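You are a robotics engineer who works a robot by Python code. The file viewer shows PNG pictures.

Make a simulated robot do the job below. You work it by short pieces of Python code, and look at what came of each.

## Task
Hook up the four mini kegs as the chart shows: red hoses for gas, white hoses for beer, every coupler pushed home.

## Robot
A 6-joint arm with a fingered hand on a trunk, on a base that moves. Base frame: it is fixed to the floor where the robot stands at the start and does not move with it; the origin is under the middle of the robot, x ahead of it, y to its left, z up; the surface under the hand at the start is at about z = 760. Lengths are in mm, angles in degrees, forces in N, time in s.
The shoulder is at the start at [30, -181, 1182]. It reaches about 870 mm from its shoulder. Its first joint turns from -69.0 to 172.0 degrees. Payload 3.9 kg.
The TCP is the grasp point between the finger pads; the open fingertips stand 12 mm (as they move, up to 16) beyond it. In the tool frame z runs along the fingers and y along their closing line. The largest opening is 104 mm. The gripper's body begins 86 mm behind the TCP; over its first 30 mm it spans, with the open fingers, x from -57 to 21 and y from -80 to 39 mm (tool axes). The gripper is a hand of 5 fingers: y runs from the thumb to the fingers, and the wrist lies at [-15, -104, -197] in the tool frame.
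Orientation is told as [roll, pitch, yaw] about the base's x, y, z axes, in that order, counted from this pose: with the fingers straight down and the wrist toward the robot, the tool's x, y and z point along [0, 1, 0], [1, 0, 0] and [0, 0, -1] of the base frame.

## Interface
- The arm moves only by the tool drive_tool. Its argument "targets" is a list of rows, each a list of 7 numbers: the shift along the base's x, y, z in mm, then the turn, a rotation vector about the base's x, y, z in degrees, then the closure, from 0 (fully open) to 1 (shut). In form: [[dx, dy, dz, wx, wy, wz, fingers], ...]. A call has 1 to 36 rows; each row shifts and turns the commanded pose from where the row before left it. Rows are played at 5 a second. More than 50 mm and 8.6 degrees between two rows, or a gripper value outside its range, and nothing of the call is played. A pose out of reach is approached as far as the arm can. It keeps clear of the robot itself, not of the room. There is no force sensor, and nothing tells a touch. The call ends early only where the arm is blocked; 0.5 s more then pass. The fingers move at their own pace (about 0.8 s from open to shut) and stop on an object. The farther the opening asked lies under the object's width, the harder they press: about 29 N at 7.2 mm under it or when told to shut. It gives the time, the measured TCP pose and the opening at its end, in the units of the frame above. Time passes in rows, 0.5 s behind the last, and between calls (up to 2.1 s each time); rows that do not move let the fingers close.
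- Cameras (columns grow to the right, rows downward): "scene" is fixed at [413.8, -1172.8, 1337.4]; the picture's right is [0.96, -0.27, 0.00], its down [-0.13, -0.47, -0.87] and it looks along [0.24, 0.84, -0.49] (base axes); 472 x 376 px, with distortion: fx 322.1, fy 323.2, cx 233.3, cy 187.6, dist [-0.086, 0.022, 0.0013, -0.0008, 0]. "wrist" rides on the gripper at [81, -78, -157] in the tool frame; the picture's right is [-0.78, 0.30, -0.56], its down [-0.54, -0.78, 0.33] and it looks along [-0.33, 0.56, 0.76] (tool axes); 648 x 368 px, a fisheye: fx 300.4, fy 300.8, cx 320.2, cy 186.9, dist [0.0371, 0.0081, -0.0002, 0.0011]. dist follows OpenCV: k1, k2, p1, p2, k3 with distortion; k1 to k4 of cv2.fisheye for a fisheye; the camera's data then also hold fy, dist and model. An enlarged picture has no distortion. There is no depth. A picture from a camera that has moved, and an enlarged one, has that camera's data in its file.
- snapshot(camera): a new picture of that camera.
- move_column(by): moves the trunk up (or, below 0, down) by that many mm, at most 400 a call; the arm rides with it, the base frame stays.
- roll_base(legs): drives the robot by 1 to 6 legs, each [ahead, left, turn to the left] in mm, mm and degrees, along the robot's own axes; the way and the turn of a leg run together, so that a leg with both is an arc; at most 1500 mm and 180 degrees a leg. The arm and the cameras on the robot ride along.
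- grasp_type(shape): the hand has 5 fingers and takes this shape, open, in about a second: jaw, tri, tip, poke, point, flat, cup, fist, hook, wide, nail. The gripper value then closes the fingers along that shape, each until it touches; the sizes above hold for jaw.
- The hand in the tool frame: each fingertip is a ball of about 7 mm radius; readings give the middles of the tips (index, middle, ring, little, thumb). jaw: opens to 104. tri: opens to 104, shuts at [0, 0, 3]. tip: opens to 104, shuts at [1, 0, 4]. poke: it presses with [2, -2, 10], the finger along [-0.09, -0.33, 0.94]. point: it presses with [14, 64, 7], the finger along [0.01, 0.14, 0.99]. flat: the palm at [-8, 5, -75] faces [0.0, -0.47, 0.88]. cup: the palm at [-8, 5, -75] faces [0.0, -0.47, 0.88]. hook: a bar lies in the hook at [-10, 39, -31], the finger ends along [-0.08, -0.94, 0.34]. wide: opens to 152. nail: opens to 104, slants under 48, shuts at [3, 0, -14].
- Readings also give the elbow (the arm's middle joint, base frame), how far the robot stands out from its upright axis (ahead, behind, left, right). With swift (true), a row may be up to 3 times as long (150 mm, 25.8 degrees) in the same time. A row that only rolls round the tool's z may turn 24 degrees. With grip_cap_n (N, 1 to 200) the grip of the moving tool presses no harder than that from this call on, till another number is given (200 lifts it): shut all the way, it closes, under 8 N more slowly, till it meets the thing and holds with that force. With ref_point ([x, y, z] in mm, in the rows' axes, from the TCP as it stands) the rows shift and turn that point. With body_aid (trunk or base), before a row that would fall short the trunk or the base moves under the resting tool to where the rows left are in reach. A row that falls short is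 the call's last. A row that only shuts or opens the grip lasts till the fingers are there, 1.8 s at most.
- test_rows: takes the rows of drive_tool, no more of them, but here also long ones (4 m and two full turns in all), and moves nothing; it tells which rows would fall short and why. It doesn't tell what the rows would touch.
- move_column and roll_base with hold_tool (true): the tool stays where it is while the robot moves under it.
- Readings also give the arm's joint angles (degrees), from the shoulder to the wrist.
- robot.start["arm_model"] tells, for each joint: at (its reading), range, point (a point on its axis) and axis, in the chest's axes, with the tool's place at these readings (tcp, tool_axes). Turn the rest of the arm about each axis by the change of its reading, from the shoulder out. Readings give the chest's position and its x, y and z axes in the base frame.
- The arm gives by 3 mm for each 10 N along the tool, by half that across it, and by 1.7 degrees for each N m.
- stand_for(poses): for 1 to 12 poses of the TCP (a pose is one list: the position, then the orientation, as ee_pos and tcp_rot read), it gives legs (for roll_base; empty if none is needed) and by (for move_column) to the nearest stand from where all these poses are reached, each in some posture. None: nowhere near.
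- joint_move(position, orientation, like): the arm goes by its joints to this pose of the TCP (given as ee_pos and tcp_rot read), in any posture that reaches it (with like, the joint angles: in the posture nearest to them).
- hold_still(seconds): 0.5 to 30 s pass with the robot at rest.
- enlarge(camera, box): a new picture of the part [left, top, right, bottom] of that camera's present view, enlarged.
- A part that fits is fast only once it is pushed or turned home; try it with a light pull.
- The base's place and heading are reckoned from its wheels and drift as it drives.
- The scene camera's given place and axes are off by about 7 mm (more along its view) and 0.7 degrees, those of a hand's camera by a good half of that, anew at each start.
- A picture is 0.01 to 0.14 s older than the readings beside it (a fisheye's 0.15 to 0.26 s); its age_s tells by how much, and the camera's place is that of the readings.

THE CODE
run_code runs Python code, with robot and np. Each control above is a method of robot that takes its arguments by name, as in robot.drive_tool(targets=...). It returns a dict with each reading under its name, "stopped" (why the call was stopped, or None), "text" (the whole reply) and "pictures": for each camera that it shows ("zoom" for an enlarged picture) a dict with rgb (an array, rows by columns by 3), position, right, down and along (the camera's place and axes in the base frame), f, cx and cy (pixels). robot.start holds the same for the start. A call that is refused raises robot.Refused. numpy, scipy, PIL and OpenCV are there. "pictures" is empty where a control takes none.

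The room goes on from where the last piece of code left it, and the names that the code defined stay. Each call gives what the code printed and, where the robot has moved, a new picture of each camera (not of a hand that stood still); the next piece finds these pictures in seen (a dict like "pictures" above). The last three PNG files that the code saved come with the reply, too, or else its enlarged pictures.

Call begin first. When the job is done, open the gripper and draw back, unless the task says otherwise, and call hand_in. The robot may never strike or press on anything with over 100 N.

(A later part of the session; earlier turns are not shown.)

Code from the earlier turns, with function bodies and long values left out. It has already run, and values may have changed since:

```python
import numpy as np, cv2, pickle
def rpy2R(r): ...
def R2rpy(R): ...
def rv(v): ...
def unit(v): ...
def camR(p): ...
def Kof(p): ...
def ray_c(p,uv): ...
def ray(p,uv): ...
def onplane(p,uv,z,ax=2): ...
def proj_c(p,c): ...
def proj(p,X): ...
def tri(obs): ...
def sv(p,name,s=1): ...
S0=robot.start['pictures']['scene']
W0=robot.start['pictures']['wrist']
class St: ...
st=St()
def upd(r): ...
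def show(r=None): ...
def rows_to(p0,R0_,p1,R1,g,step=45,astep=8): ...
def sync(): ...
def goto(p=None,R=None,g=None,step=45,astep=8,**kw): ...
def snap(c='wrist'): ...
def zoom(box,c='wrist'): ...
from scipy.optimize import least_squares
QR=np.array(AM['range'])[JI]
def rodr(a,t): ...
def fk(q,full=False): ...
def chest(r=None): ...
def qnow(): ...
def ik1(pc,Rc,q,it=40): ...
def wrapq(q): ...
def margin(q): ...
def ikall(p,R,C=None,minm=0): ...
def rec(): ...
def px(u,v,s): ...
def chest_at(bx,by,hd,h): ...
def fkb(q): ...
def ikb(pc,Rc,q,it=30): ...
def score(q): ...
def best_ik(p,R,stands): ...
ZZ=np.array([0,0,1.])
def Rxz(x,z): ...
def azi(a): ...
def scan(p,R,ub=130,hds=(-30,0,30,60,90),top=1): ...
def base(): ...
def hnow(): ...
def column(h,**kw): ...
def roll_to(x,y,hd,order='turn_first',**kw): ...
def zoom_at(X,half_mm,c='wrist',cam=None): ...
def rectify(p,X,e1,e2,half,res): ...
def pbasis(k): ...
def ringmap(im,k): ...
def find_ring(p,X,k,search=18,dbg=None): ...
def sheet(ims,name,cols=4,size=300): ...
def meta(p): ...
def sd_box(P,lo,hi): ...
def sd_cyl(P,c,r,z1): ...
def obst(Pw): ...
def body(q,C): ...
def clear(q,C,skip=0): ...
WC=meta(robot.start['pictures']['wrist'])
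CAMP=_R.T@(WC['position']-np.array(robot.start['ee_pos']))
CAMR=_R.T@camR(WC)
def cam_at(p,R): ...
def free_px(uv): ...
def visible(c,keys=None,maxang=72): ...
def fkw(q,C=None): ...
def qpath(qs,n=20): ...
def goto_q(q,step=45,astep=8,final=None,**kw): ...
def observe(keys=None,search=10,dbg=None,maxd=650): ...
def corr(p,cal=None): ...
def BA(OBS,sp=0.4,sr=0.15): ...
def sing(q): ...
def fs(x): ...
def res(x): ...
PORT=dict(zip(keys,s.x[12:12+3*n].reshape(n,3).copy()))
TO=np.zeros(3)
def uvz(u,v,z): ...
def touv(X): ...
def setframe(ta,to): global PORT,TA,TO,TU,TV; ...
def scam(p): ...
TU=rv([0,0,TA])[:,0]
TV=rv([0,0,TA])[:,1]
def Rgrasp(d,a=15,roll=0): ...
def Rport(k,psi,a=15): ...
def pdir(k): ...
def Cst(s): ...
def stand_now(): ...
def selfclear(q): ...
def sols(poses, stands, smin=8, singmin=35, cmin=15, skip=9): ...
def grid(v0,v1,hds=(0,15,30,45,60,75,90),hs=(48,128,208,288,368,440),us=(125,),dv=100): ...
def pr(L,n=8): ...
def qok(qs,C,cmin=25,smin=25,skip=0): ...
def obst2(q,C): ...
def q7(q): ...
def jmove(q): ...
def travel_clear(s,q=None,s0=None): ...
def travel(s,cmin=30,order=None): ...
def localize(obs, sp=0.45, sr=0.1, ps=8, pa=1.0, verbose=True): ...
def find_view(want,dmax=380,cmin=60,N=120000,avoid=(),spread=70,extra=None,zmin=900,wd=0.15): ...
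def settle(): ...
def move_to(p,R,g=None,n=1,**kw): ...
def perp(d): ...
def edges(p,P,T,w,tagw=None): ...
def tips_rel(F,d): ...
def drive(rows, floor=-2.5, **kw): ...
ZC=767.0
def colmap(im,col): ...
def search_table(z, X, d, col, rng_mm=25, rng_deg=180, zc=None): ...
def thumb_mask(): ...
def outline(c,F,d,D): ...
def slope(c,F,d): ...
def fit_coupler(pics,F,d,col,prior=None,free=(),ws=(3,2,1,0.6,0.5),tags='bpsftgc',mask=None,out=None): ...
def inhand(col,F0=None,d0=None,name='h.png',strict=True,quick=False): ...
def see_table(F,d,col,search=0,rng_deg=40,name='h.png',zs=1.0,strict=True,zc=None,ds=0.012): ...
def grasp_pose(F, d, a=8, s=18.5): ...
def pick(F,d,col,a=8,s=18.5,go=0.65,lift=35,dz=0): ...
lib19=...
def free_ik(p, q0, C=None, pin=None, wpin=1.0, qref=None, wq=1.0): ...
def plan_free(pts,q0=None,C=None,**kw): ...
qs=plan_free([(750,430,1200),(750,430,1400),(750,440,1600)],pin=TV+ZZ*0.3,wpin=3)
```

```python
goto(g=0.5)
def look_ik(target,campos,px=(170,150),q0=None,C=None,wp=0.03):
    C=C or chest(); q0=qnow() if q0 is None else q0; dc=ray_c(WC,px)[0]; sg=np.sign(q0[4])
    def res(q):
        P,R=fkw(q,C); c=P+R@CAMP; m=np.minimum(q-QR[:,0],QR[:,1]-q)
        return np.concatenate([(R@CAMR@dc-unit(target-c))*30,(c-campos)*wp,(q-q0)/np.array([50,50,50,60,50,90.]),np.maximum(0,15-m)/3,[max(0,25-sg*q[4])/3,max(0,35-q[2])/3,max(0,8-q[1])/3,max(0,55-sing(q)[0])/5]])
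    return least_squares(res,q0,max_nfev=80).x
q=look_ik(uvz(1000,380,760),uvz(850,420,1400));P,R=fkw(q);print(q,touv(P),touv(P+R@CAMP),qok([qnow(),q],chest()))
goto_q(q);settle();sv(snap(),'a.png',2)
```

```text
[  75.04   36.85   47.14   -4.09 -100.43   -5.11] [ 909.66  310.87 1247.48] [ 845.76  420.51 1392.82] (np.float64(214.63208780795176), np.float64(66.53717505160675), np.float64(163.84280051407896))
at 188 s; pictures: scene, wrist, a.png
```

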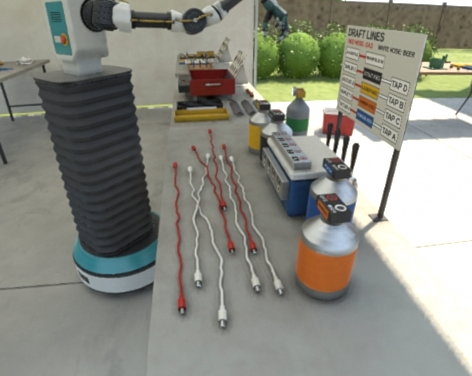

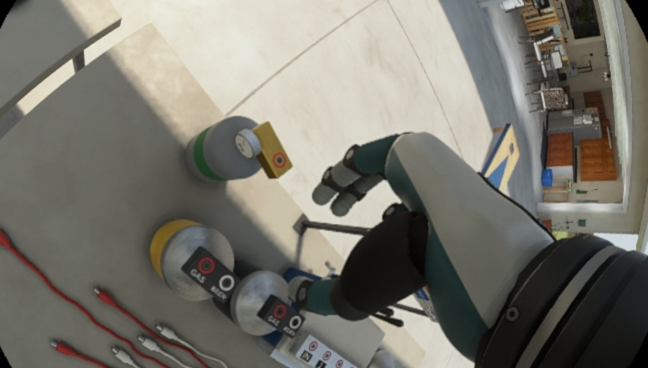

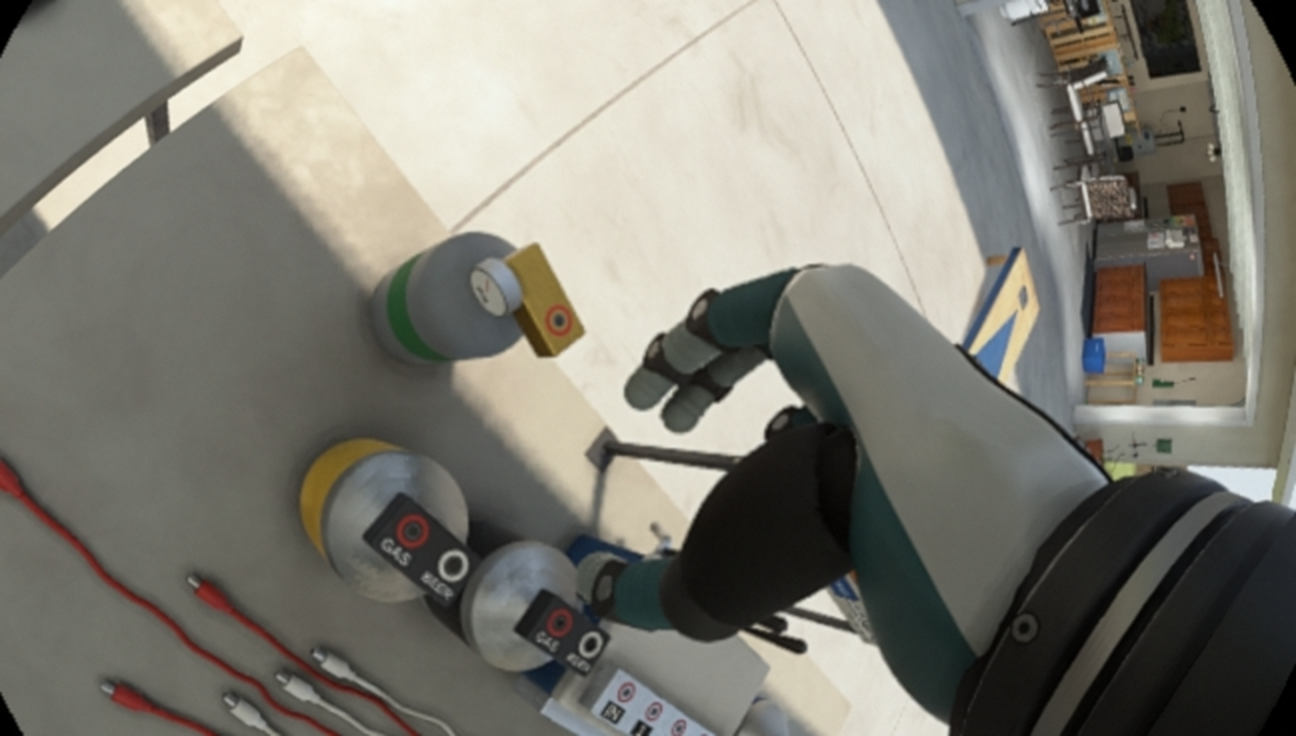

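```python
PAN=[]
for tgt,cp_ in [((2500,400,0),(800,450,1700)),((1200,1500,400),(700,550,1650)),((300,900,300),(600,500,1550))]:
    q=look_ik(uvz(*tgt),uvz(*cp_),px=(210,150),wp=0.015);P,R=fkw(q);ok=qok([qnow(),q],chest());print(q,touv(P),touv(P+R@CAMP),ok)
    if ok[0]>80 and ok[1]>25 and ok[2]>30:
        goto_q(q);settle();PAN.append(corr(snap()));sv(PAN[-1],'p%d.png'%len(PAN),2)
```

```text
[ 103.78   25.65   48.46  -24.64 -100.     26.48] [ 884.57  367.21 1533.86] [ 792.9   444.34 1685.1 ] (np.float64(209.1110471617682), np.float64(63.337383271042924), np.float64(256.91585746332447))
[ 103.45   16.17   40.6    17.49 -100.56   -4.76] [ 817.65  607.75 1478.31] [ 709.6   569.39 1633.49] (np.float64(357.4328211229548), np.float64(54.710014949949375), np.float64(242.72911623953615))
[  68.25    7.32   41.59   33.16 -106.41  -41.75] [ 702.07  682.61 1087.39] [ 677.95  640.12 1274.05] (np.float64(312.269233537035), np.float64(51.405185049601236), np.float64(242.6613871262159))
at 197 s; pictures: scene, wrist, p1.png, p2.png, p3.png
```

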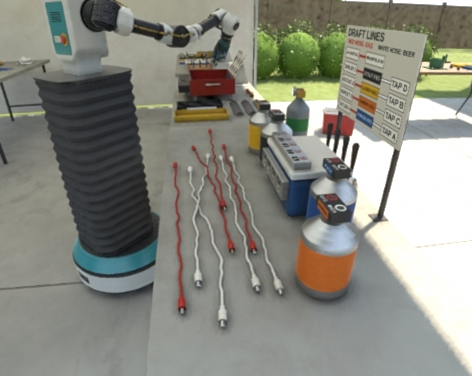

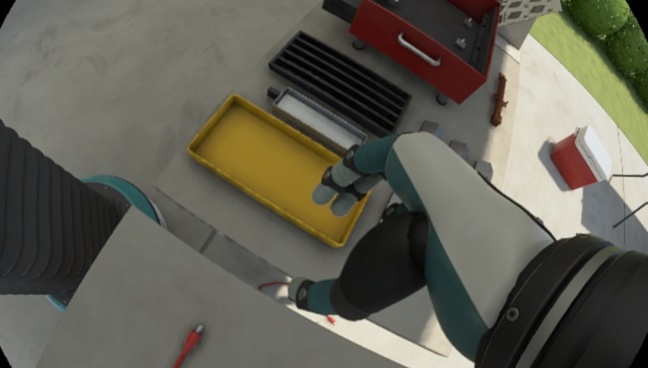

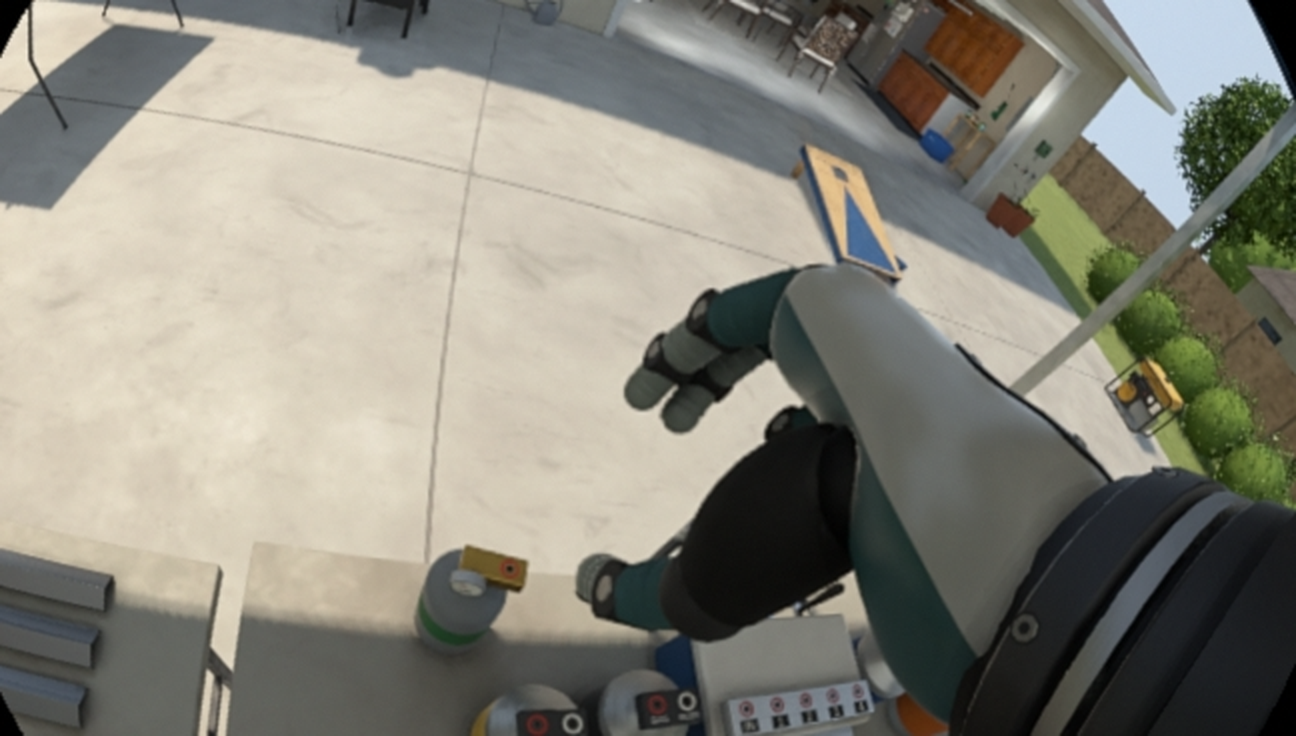

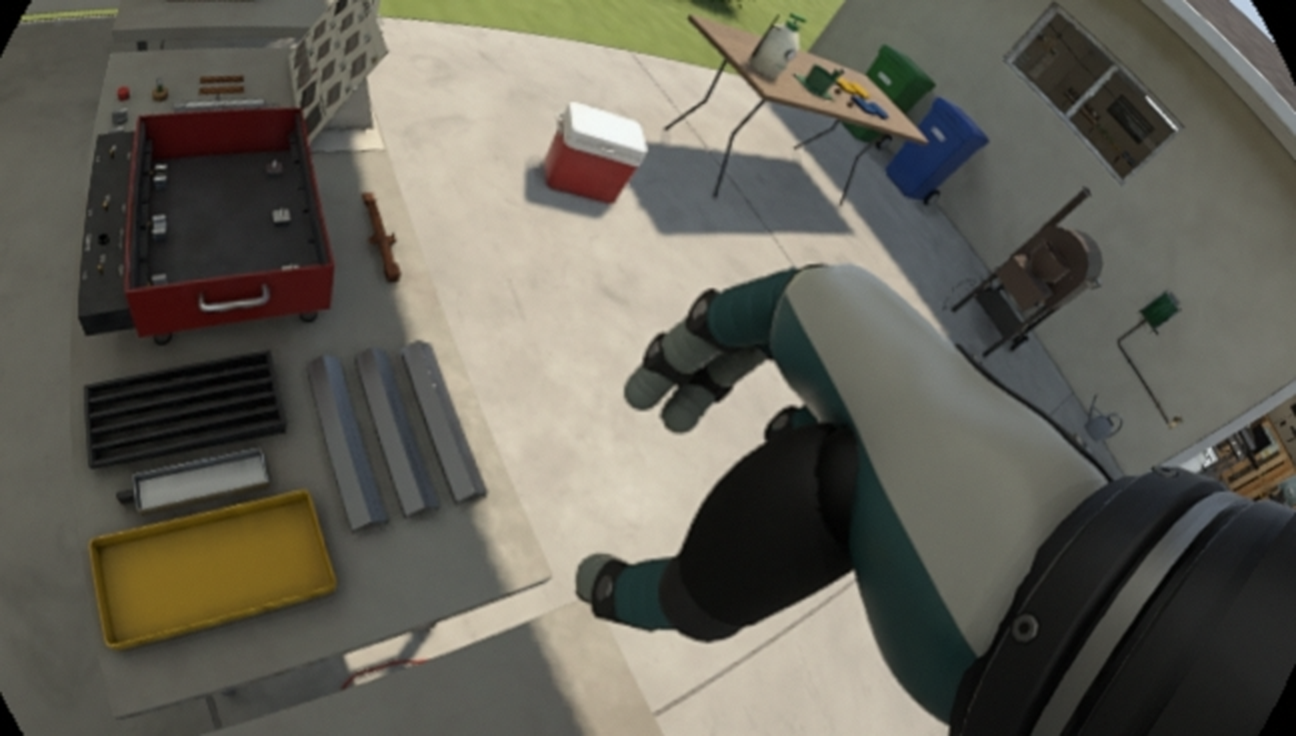

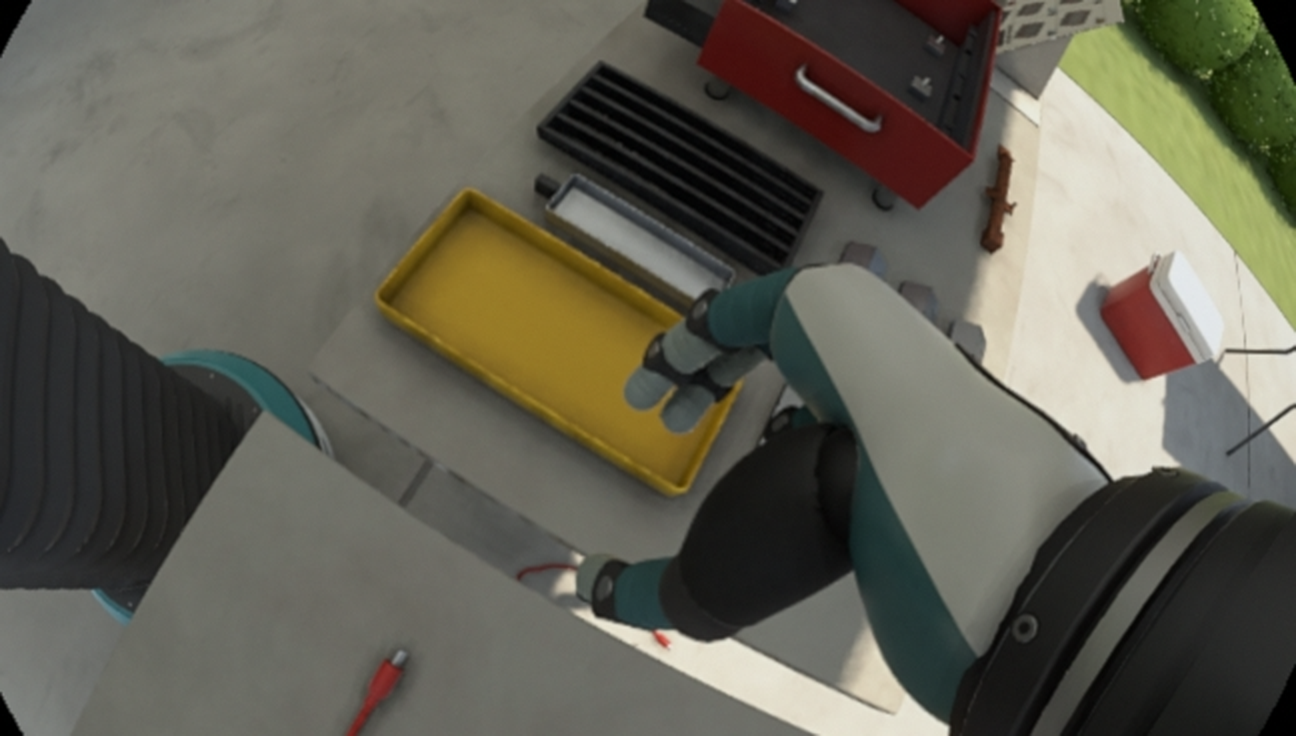

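```python
print(touv(onplane(PAN[2],[(331,319),(260,288),(275,283)],9)),touv(onplane(PAN[1],[(210,331),(172,342)],9)))
print('corners',touv(onplane(PAN[2],[(132,206)],760)),touv(onplane(PAN[1],[(290,302)],760)),touv(onplane(PAN[0],[(127,271)],760)))
for tgt,cp_ in [((1000,640,0),(880,640,1100))]:
    q=look_ik(uvz(*tgt),uvz(*cp_),px=(180,150),wp=0.08);P,R=fkw(q);ok=qok([qnow(),q],chest());print(q,touv(P),touv(P+R@CAMP),ok)
    if ok[0]>80 and ok[1]>25 and ok[2]>30:
        goto_q(q);settle();PAN.append(corr(snap()));sv(PAN[-1],'p1.png',2)
```

```text
[[1060.72  669.33    9.  ]
 [ 735.33  637.28    9.  ]
 [ 777.98  686.84    9.  ]] [[983.65 685.6    9.  ]
 [780.47 696.93   9.  ]]
corners [[435.83 627.86 760.  ]] [[1121.73  624.05  760.  ]] [[1150.3   627.67  760.  ]]
[ 54.71  10.1   34.25  -7.56 -89.47  90.46] [800.89 573.02 932.05] [ 859.88  628.14 1107.3 ] (np.float64(156.0296231520664), np.float64(53.918395479282275), np.float64(221.25132968357667))
at 202 s; pictures: scene, wrist, p1.png
```

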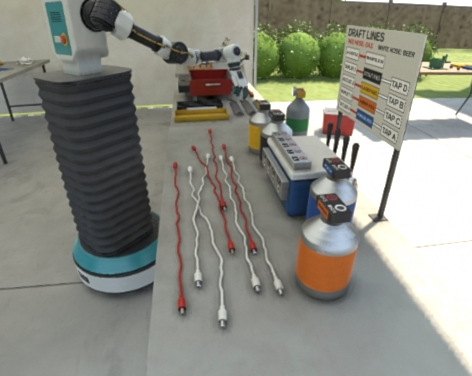

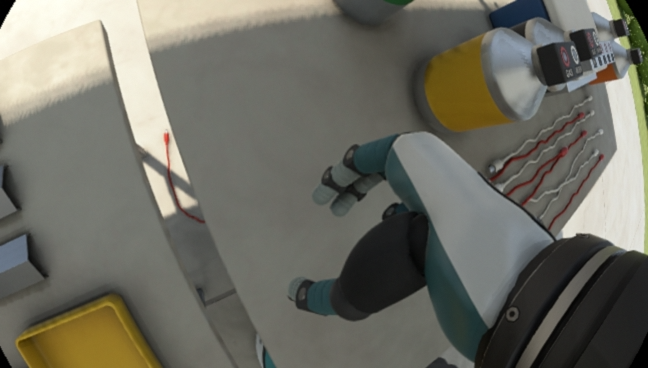

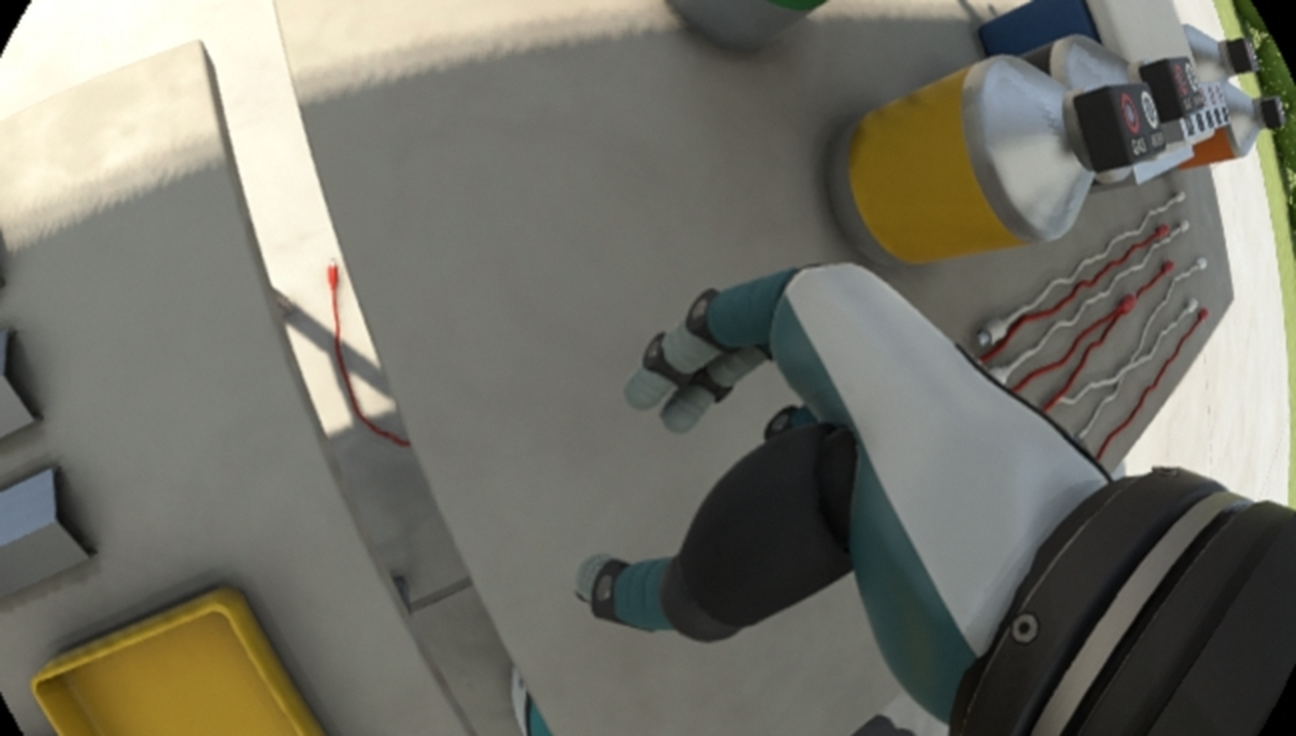

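```python
Rg=Rgrasp(TV,0); X=uvz(660,470,767)
L=sols([(X+[0,0,130],Rg),(X+[0,0,5],Rg)],[(*stand_now()[:3],h) for h in (330,368,400,440)]);pr(L)
qh=[l for l in L if l[1][3]==440 and l[2][0][4]<0][0][2][0];print(qok([qnow(),qh],chest()))
goto_q(qh);
ims=[]
for shape in ('tri','nail'):
    r=upd(robot.grasp_type(shape=shape));st.g=0;print(shape,r['fingertips'],r['finger_gap'])
    for g in ((0.8,) if shape=='tri' else (0.55,0.7,0.8,0.9,1.0)):
        r=goto(g=g,grip_cap_n=20);settle();print(g,st.r['fingertips'],st.r['finger_gap'])
        uv=proj(scam(S0),st.p+[0,0,25]);ims.append(zoom([uv[0]-20,uv[1]-16,uv[0]+20,uv[1]+16],'scene')['rgb'][:,48:-48])
sheet(ims,'a.png',cols=3,size=560)
```

```text
13 (119, 409, 45, 330) [  11.   11.  120.  -15. -101.   39.] [  1.   8. 105. -18. -78.  46.] 42
12 (119, 409, 45, 368) [  7.  10. 115. -16. -94.  41.] [  0.   7.  98. -20. -71.  49.] 42
11 (119, 409, 45, 400) [  4.   9. 111. -17. -88.  43.] [ -0.   6.  91. -21. -65.  51.] 42
11 (119, 409, 45, 440) [  2.   8. 105. -18. -81.  45.] [  0.   6.  82. -24. -58.  54.] 42
(np.float64(110.45192760642544), np.float64(54.62764566318841), np.float64(39.252879391502304))
tri [[9.0, 57.2, 2.4], [-8.1, 58.5, 3.9], [-25.0, -7.4, -54.6], [-35.4, -7.7, -60.6], [0.1, -58.9, 1.1]] 96.9
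0.8 [[9.3, 18.1, 4.2], [-9.0, 16.6, 4.3], [-24.3, -7.1, -56.2], [-36.6, -8.0, -61.2], [0.2, -17.7, 3.3]] 20.7
nail [[1.2, 55.6, 3.5], [-8.2, -3.7, -45.1], [-24.3, -7.1, -56.2], [-36.6, -8.0, -61.2], [0.3, -58.3, 1.8]] 96.7
0.55 [[1.2, 31.8, -15.6], [-8.7, -4.2, -47.5], [-24.3, -7.1, -56.2], [-36.0, -8.0, -62.5], [2.5, -31.3, -15.4]] 46.2
0.7 [[2.1, 21.9, -13.6], [-8.7, -4.2, -47.5], [-24.3, -7.1, -56.2], [-36.0, -8.0, -62.5], [2.1, -23.8, -15.3]] 32.0
0.8 [[2.0, 17.2, -14.2], [-8.7, -4.2, -47.5], [-24.7, -7.2, -55.0], [-36.7, -7.8, -61.1], [3.0, -18.2, -15.0]] 20.7
0.9 [[2.8, 11.8, -13.1], [-8.7, -4.2, -47.5], [-24.2, -6.9, -55.2], [-36.0, -7.9, -62.1], [2.7, -13.1, -14.8]] 10.3
1.0 [[6.0, 3.3, -13.9], [-7.7, -4.1, -53.0], [-25.4, -7.9, -60.9], [-36.2, -7.3, -67.7], [1.3, -7.5, -14.6]] 0.1
at 219 s; pictures: scene, wrist, a.png
```

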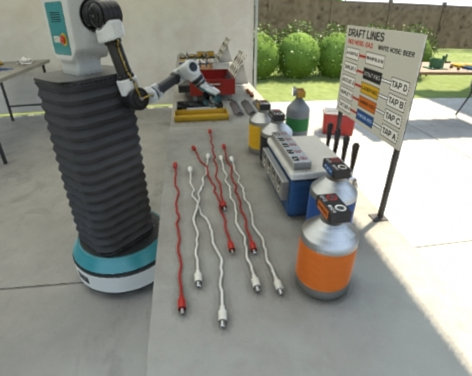

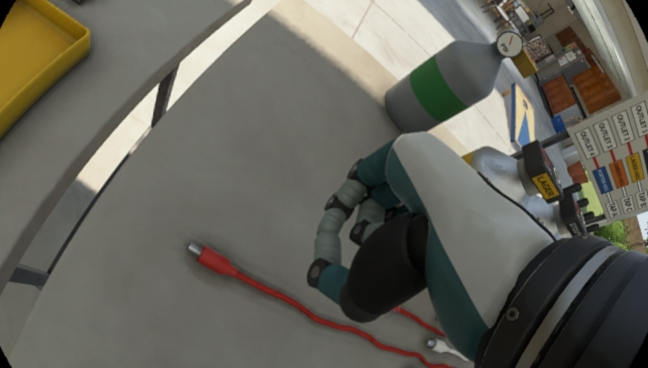

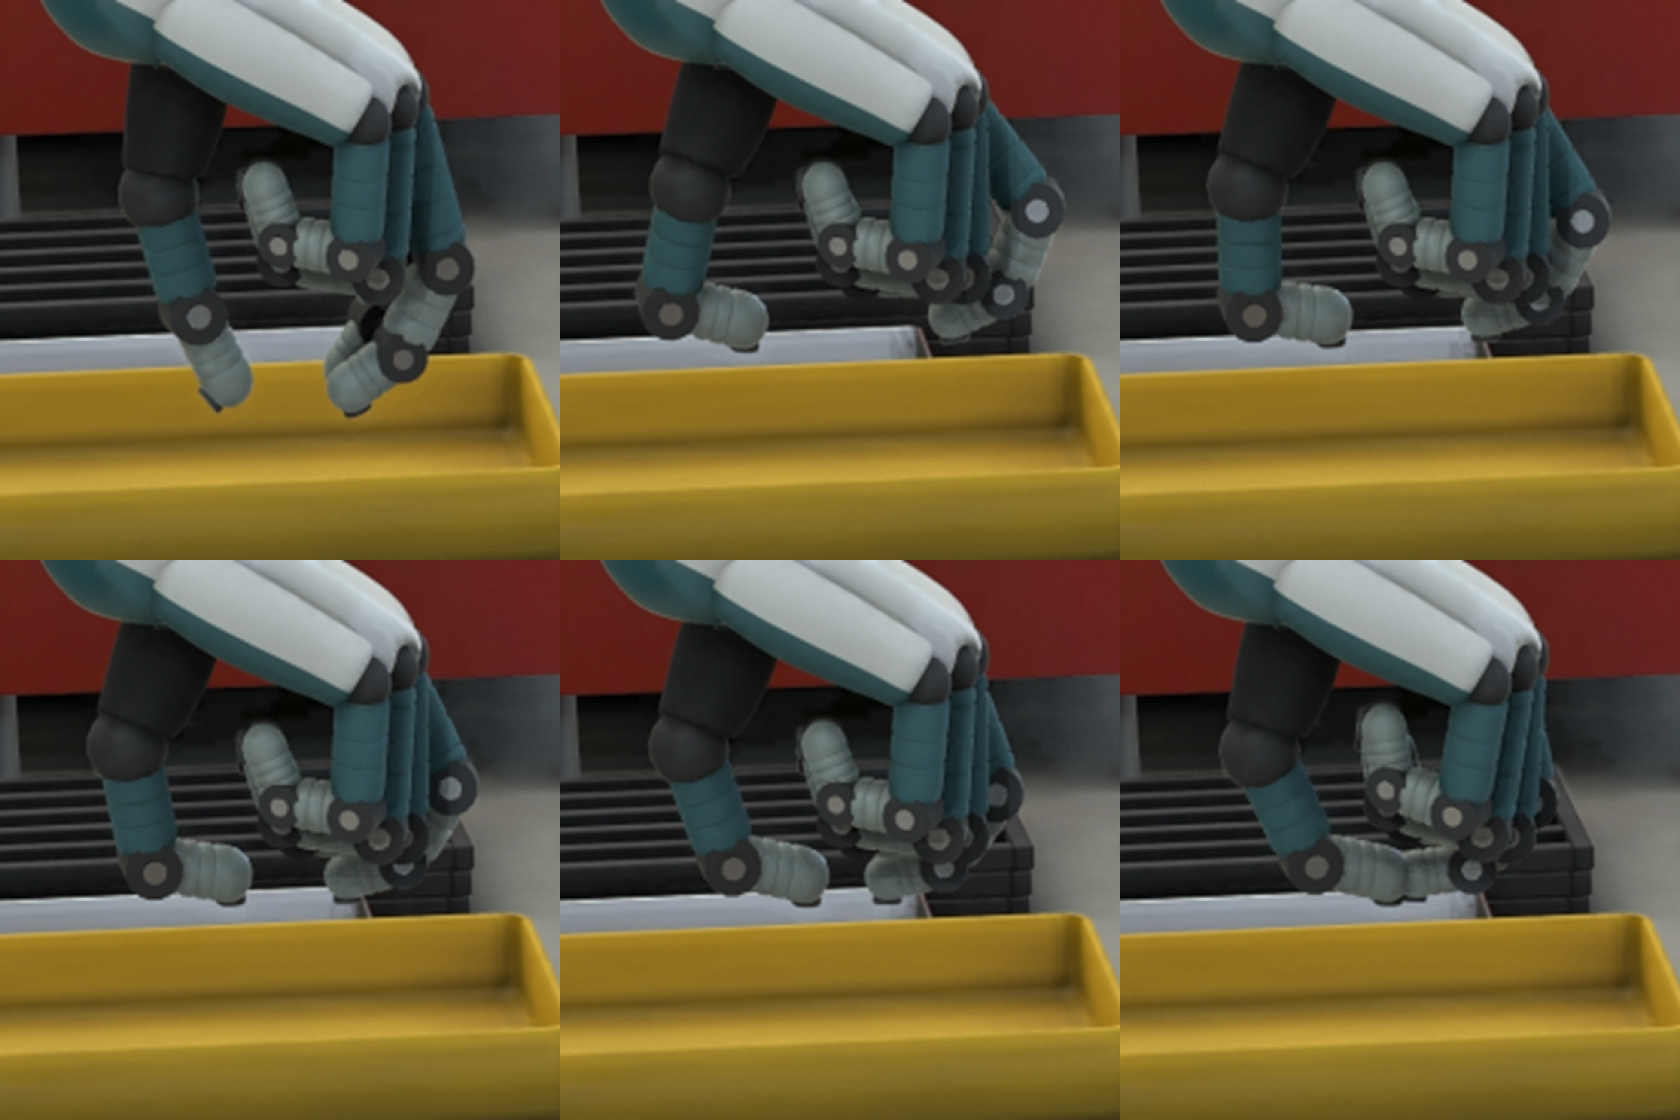

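```python
r=upd(robot.grasp_type(shape='tri'));st.g=0;goto(g=0.65)
column(345);move_to(X+[0,0,70]-25*TV,Rg);settle()
c=corr(snap());sv(c,'a.png',1.5)
F,d=see_table(uvz(660,505,767),TV,'r',search=30)
```

```text
table F [651.46 519.24 764.41] az 89.0 dz -0.02 (94, 86, 0.044) score 0.95
at 226 s; pictures: scene, wrist, a.png, h.png
```

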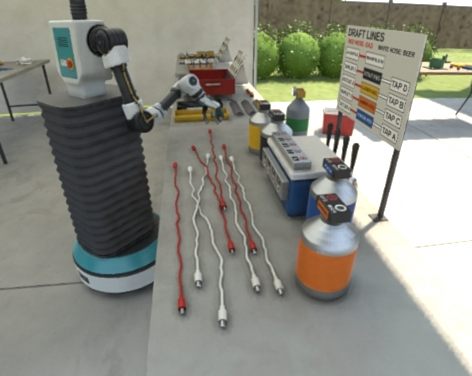

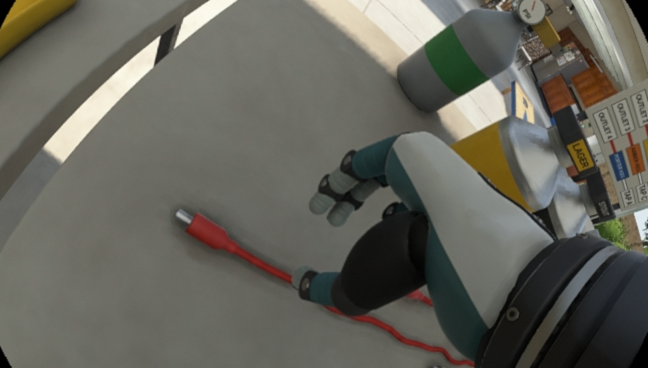

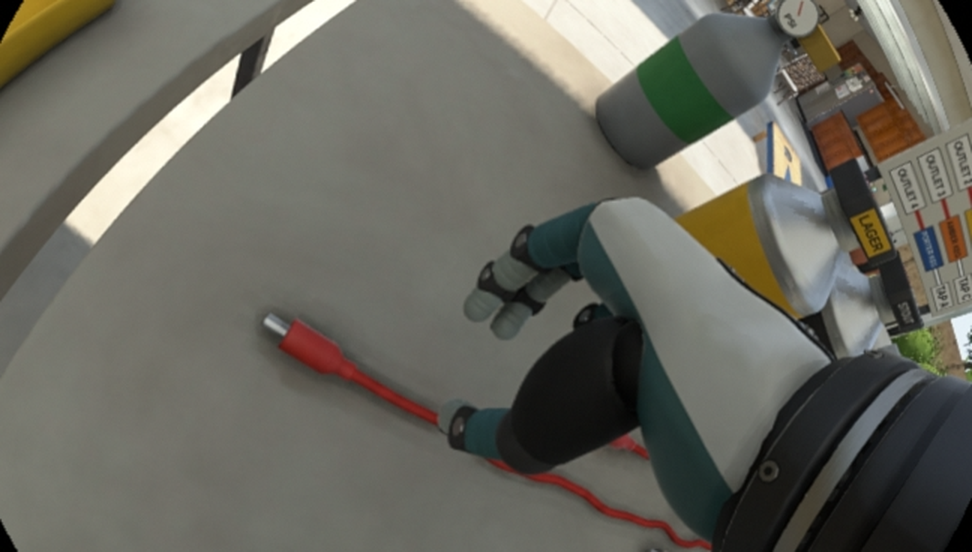

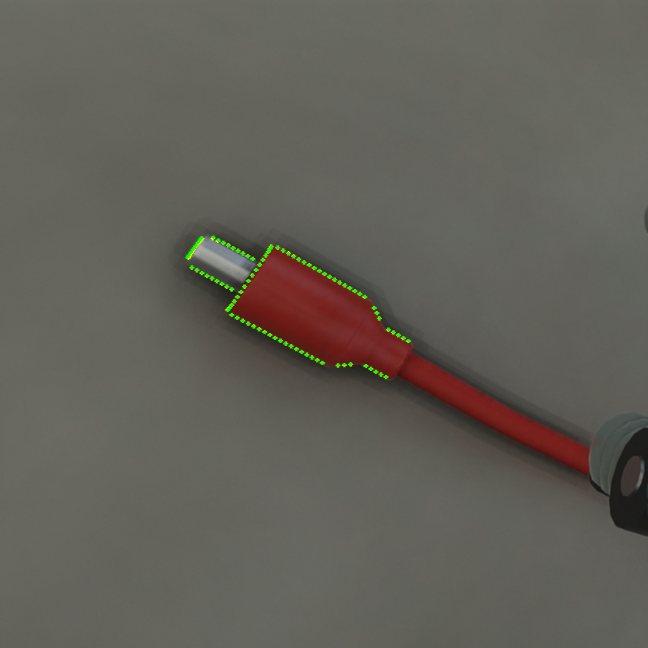

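```python
lib20=r'''
def grasp_pose(F,d,a=0,s=17.5,roll=0):
    R=Rgrasp(d,a,roll); d=unit([d[0],d[1],0]); T=np.array(F)-s*d; T[2]=ZC+0.3+8.5*np.sin(np.radians(a))
    return T-R@[0,0,4.5],R
def hold(n=1,**kw): return drive([[0,0,0,0,0,0,st.g]]*n,**kw)
def pick(F,d,col,a=0,s=17.5,go=0.68,lift=25,dz=0,press=1.2,cap=8,roll=0):
    g,Rg=grasp_pose(F,d,a,s,roll); g=g+[0,0,dz]
    move_to(g+[0,0,30],Rg,go); sync(); goto(g+[0,0,9],Rg,step=12); settle()
    F,d=see_table(F,d,col,name=None,zc=ZC+dz,zs=0.4 if dz==0 else 3,ds=0.012 if dz==0 else 0.1); ims=[st.im]
    g,Rg=grasp_pose(F,d,a,s,roll); g=g+[0,0,dz]
    sync(); goto(g+[0,0,3],Rg); goto(g-[0,0,press],Rg); print('down',st.p-g)
    st.Ft=st.R.T@(F-st.p); st.dt=st.R.T@d
    goto(g=0.78,grip_cap_n=cap); st.g=1.0; hold()
    for i in range(6):
        g0=st.r['finger_gap']; hold(3)
        if st.r['finger_gap']<15 and abs(g0-st.r['finger_gap'])<1.5: break
    print('closed',st.r['finger_gap'],st.p-g)
    goto(st.cp+[0,0,lift],step=8); settle()
    assert st.r['finger_gap']>5,'empty hand'
    ims.append(inhand(col,name=None,strict=False)); print(st.r['fingertips']); sheet(ims,'h.png',cols=2,size=560)
'''
open('lib20.py','w').write(lib20); exec(lib20)
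g,Rg=grasp_pose(F,d);pr(sols([(g,Rg)],[stand_now()],smin=0))
pick(F,d,'r')
for i in range(2):
    upd(robot.hold_still(seconds=10));inhand('r',name=None,strict=False)
```

```text
table F [651.48 518.72 767.17] az 88.2 dz -0.03 (108, 92, 0.036) score 0.0
down [0.37 1.86 0.9 ]
closed 19.7 [0.47 1.86 0.7 ]
inhand F [14.82  3.45  4.75] tip [28.31  3.87  5.06] tilt 1.3 yaw 1.8 (82, 66, 0.055) gap 19.6
[[8.1, 15.1, 2.7], [-7.9, 15.2, 2.6], [-25.0, -5.1, -65.0], [-36.9, -4.9, -71.2], [1.1, -12.7, 1.9]]
inhand F [14.46  3.77  4.76] tip [27.94  4.44  4.75] tilt -0.1 yaw 2.9 (81, 66, 0.072) gap 19.7
inhand F [14.61  3.02  4.74] tip [28.1   3.25  4.98] tilt 1.0 yaw 1.0 (86, 70, 0.057) gap 18.1
at 258 s; pictures: scene, wrist, h.png
```

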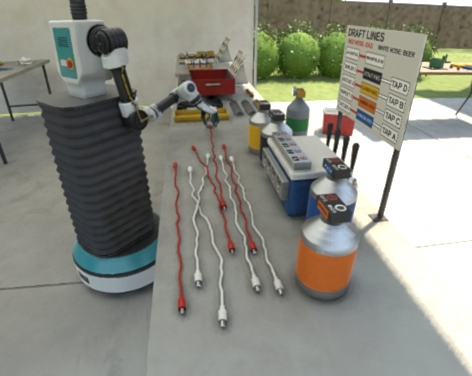

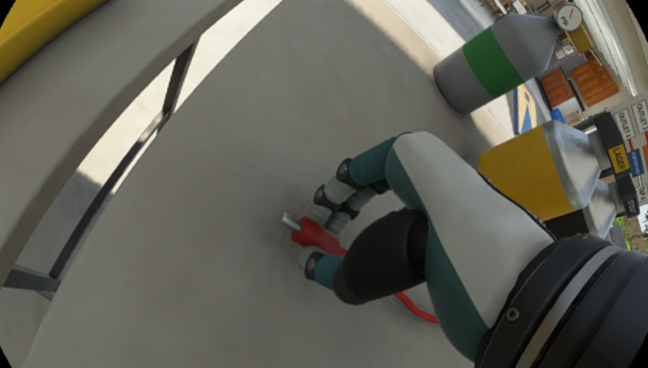

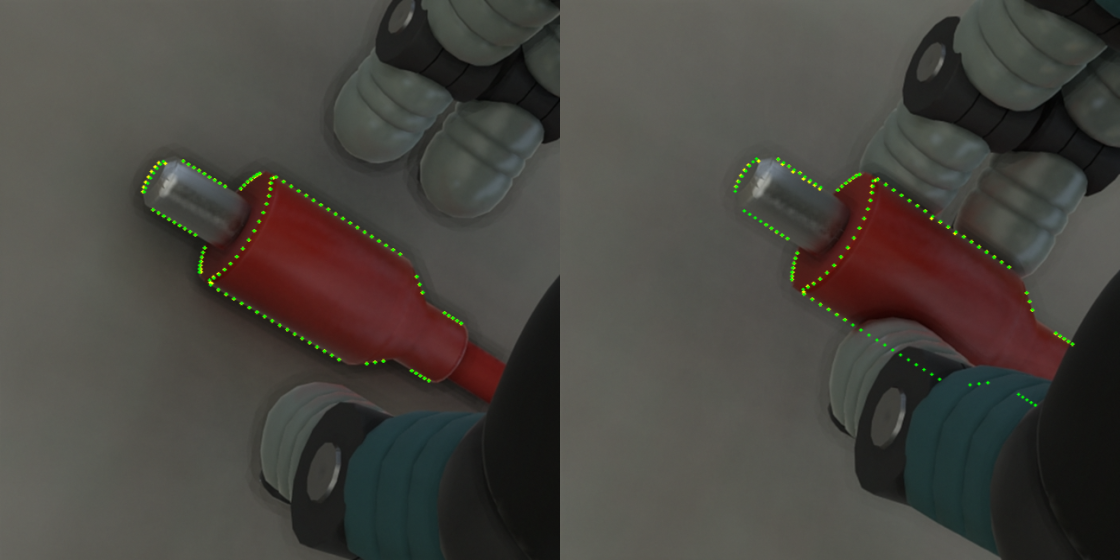

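```python
def wiggle(n=3): drive([[0,-25,10,0,0,0,1.]]*2+[[0,25,-10,0,0,0,1.]]*2) if n==1 else [wiggle(1) for i in range(n)]
wiggle();settle();inhand('r',name=None,strict=False);print(st.r['fingertips'])
for cap in (15,25):
    hold(3,grip_cap_n=cap);settle();print(cap);inhand('r',name=None,strict=False);print(st.r['fingertips'])
    upd(robot.hold_still(seconds=10));inhand('r',name=None,strict=False)
    wiggle();settle();inhand('r',strict=False);print(st.r['fingertips'])
```

```text
inhand F [14.03  4.71  3.98] tip [27.52  5.04  4.13] tilt 0.6 yaw 1.4 (81, 66, 0.061) gap 18.1
[[7.6, 14.7, 2.9], [-7.4, 14.6, 2.7], [-25.0, -5.1, -65.0], [-36.9, -4.9, -71.2], [0.8, -13.9, 2.1]]
15
inhand F [13.67  5.38  5.11] tip [27.15  5.96  5.45] tilt 1.5 yaw 2.5 (78, 63, 0.069) gap 15.5
[[7.9, 14.8, 3.7], [-8.9, 14.8, 2.8], [-25.0, -5.1, -65.0], [-36.9, -4.9, -71.2], [1.8, -12.2, 2.1]]
inhand F [13.72  4.4   4.28] tip [27.22  4.51  4.35] tilt 0.3 yaw 0.5 (78, 62, 0.08) gap 15.8
inhand F [14.58  3.29  6.97] tip [28.08  3.49  7.01] tilt 0.2 yaw 0.8 (79, 62, 0.06) gap 14.2
[[8.3, 14.1, 4.2], [-8.5, 14.2, 2.5], [-25.0, -5.1, -65.0], [-36.9, -4.9, -71.2], [1.5, -11.4, 2.8]]
25
inhand F [13.85  5.21  7.86] tip [27.29  6.48  7.93] tilt 0.3 yaw 5.4 (69, 54, 0.066) gap 12.6
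[[7.0, 14.3, 4.2], [-9.6, 13.1, 3.2], [-25.0, -5.1, -65.0], [-36.9, -4.9, -71.2], [1.1, -11.0, 2.0]]
inhand F [15.68  3.15  6.95] tip [29.18  3.23  6.76] tilt -0.8 yaw 0.4 (76, 63, 0.054) gap 11.4
inhand F [15.05  2.88  5.68] tip [28.55  3.09  5.5 ] tilt -0.7 yaw 0.9 (79, 63, 0.066) gap 11.3
[[8.8, 12.5, 3.8], [-6.3, 14.0, 4.5], [-25.0, -5.1, -65.0], [-36.9, -4.9, -71.2], [2.4, -11.8, 2.4]]
at 295 s; pictures: scene, wrist, h.png
```

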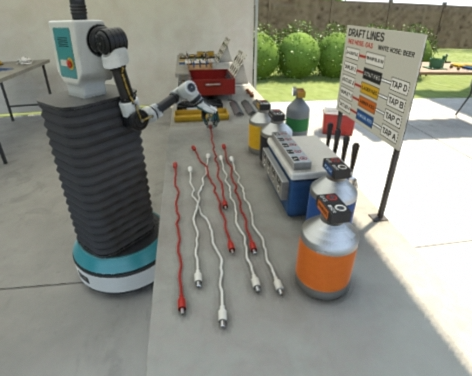

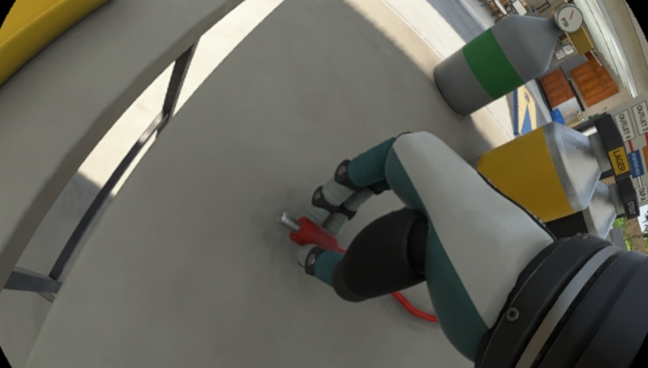

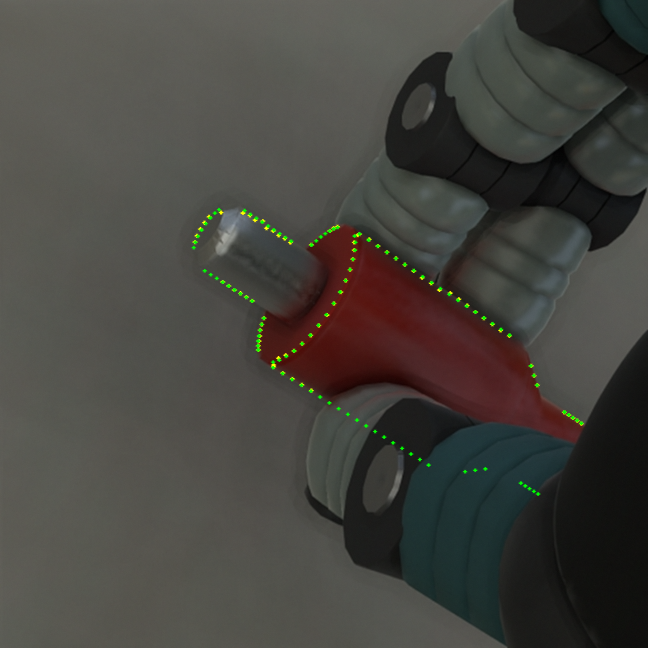

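```python
hold(2,grip_cap_n=10)
lib21=r'''
def topview(pics,u0=420,u1=1160,v0=-950,v1=650,res=1.0,z=764,name='t.png',grid=100):
    us=np.arange(u1,u0,-res);vs=np.arange(v1,v0,-res);Vv,Uu=np.meshgrid(vs,us)
    P=TO+Uu.reshape(-1,1)*TU+Vv.reshape(-1,1)*TV+z*ZZ; out=np.zeros((*Uu.shape,3),np.uint8)
    for p in pics:
        c=(P-p['position'])@camR(p); uv=proj_c(p,c).astype(np.float32); H,W=p['rgb'].shape[:2]
        ok=(c[:,2]>0.2*np.linalg.norm(c,axis=1))&(uv[:,0]>=0)&(uv[:,0]<W-1)&(uv[:,1]>=0)&(uv[:,1]<H-1)
        im=cv2.remap(p['rgb'],uv[:,0].reshape(Uu.shape),uv[:,1].reshape(Uu.shape),cv2.INTER_CUBIC); ok=ok.reshape(Uu.shape); out[ok]=im[ok]
    for u in range(int(np.ceil(u0/grid))*grid,u1,grid):
        y=int((u1-u)/res); out[y:y+1,::4]=(0,255,255); cv2.putText(out,str(u),(2,y-2),0,0.45,(255,255,0),1)
    for v in range(int(np.ceil(v0/grid))*grid,v1,grid):
        x=int((v1-v)/res); out[::4,x:x+1]=(0,255,255); cv2.putText(out,str(v),(x+2,12),0,0.45,(255,255,0),1)
    if name: sv(out,name)
    return out
def scene_top(**kw):
    return topview([scam(snap('scene'))]+[scam(zoom(b,'scene')) for b in ([140,225,330,376],[150,160,290,270],[155,110,265,195])],**kw)
'''
open('lib21.py','w').write(lib21); exec(lib21)
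_=scene_top()
print(touv(onplane(corr(W0),[(335,366),(420,165)],760)))
```

```text
[[ 462.24 -959.81  760.  ]
 [1186.3  -997.29  760.  ]]
at 296 s; pictures: scene, wrist, t.png
```

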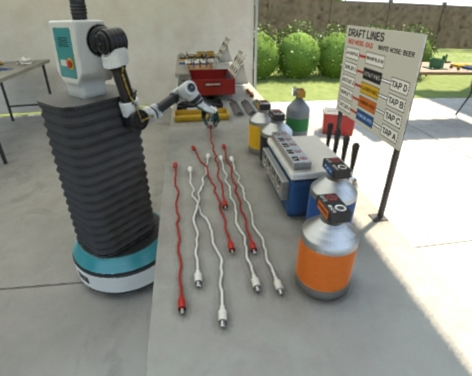

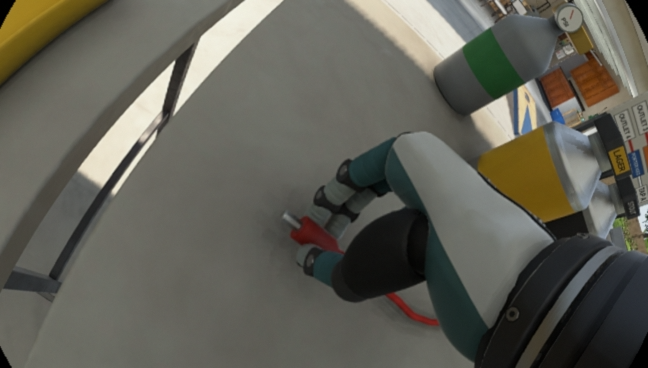

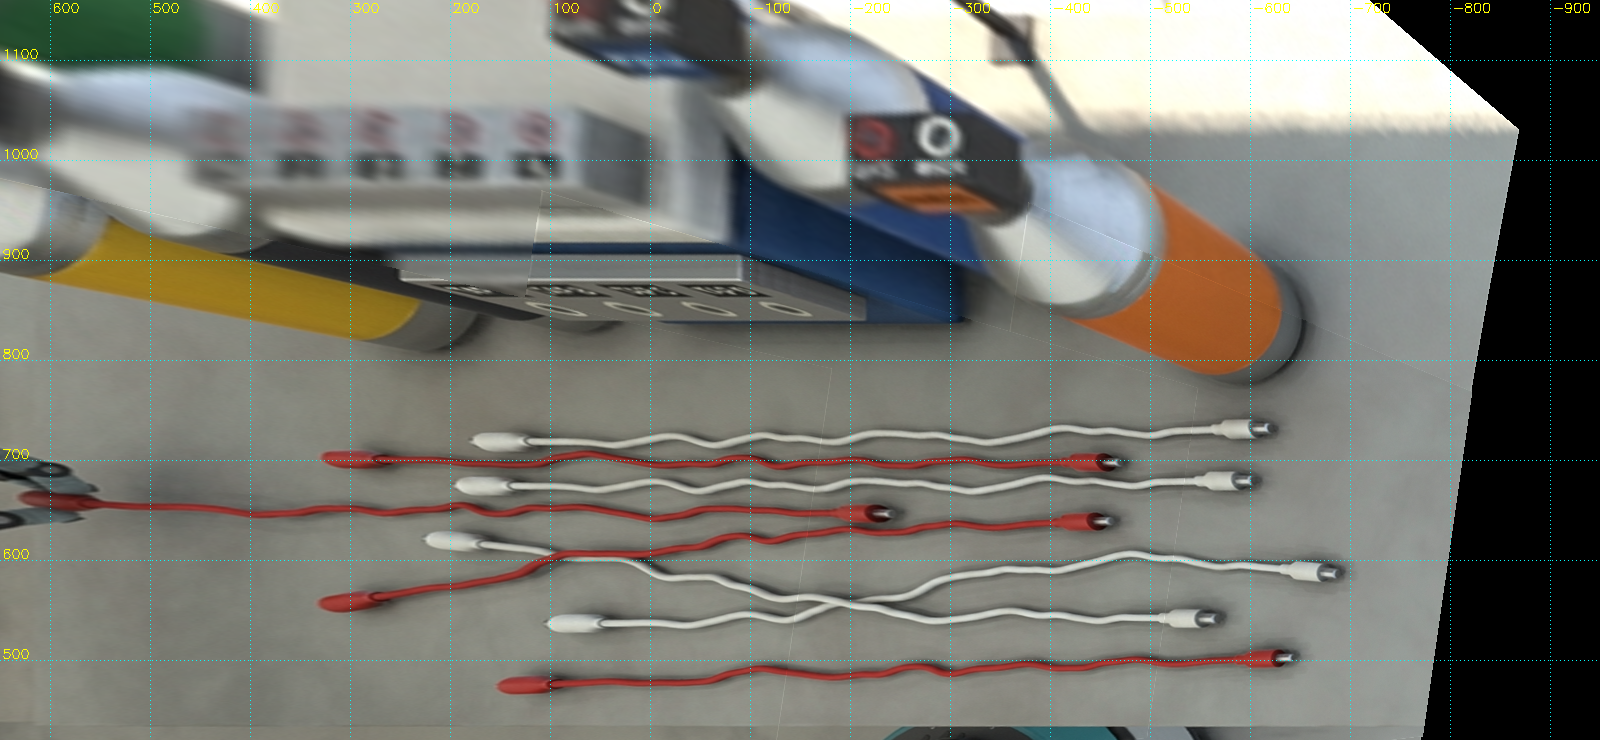

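```python
def Rport(k,psi,dt=(1,0,0)):
    if len(k)==1: d=TU; e=rv(TU*psi)@(-ZZ)
    else: d=-ZZ; e=azi(psi)
    R=Rxz(d,e); dt=unit(dt); ax=np.cross(dt,[1,0,0]); n=np.linalg.norm(ax)
    return R@(rv(ax/n*np.degrees(np.arcsin(n))) if n>1e-9 else np.eye(3))
def port_pose(k,psi,gap,Ft=(16,1,5),dt=(1,0,0),off=(0,0,0)):
    # gap: from the port face to the coupler's front face
    R=Rport(k,psi,dt); return PORT[k]+np.array(off)-gap*pdir(k)-R@np.array(Ft),R
open('lib22.py','w').write("")
S=[(*stand_now()[:3],h) for h in (128,208,288,345,400,440)]
for psi in (-60,-45,-30,-15,0):
    L=sols([port_pose('LG',psi,g) for g in (0,60,150)],S,cmin=0);print(psi);pr(L,3)
qs=plan_free([(680,540,850),(800,560,1000),(900,540,1150)],pin=TV+TU*0.5-ZZ*0.3,wpin=2)
```

```text
-60
38 (119, 409, 45, 400) [  7.  33.  73. -61. -59.  10.] [ 10.  44.  93. -41. -70. -13.] 35
38 (119, 409, 45, 345) [  7.  38.  83. -53. -63.   1.] [ 14.  48.  98. -35. -75. -19.] 35
34 (119, 409, 45, 440) [  8.  31.  64. -68. -56.  17.] [  8.  41.  88. -46. -67.  -8.] 35
-45
29 (119, 409, 45, 440) [ -4.  38.  72. -68. -44.  26.] [-10.  57.  97. -37. -59.   7.] 30
-30
-15
0
[ 17.   8. 101.  -8. -95.  59.] [680. 540. 850.] pin [0.2 1.  0.2] [ 49. 158.   7.]
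[ 42.   8.  85. -25. -95.  49.] [ 800.  560. 1000.] pin [0.2 1.  0.1] [ 91. 155.  77.]
[ 58.  11.  68. -42. -79.  39.] [ 900.  540. 1150.] pin [ 0.2  1.  -0.1] [186. 129. 173.]
at 296 s; pictures: none, as the robot has not moved
```

```python
goto(st.cp+[0,0,50]+30*TU,step=20)
for q in qs[1:]:
    goto_q(q,step=25);print(st.r['finger_gap'],touv(st.p))
settle();inhand('r',strict=False)
_=scene_top(v0=-400)
```

```text
13.3 [801.19 556.16 998.  ]
13.4 [ 907.    536.66 1144.4 ]
inhand F [13.45  3.74  6.2 ] tip [26.9   4.08  5.17] tilt -4.4 yaw 1.4 (85, 76, 0.06) gap 13.4
at 302 s; pictures: scene, wrist, h.png, t.png
```

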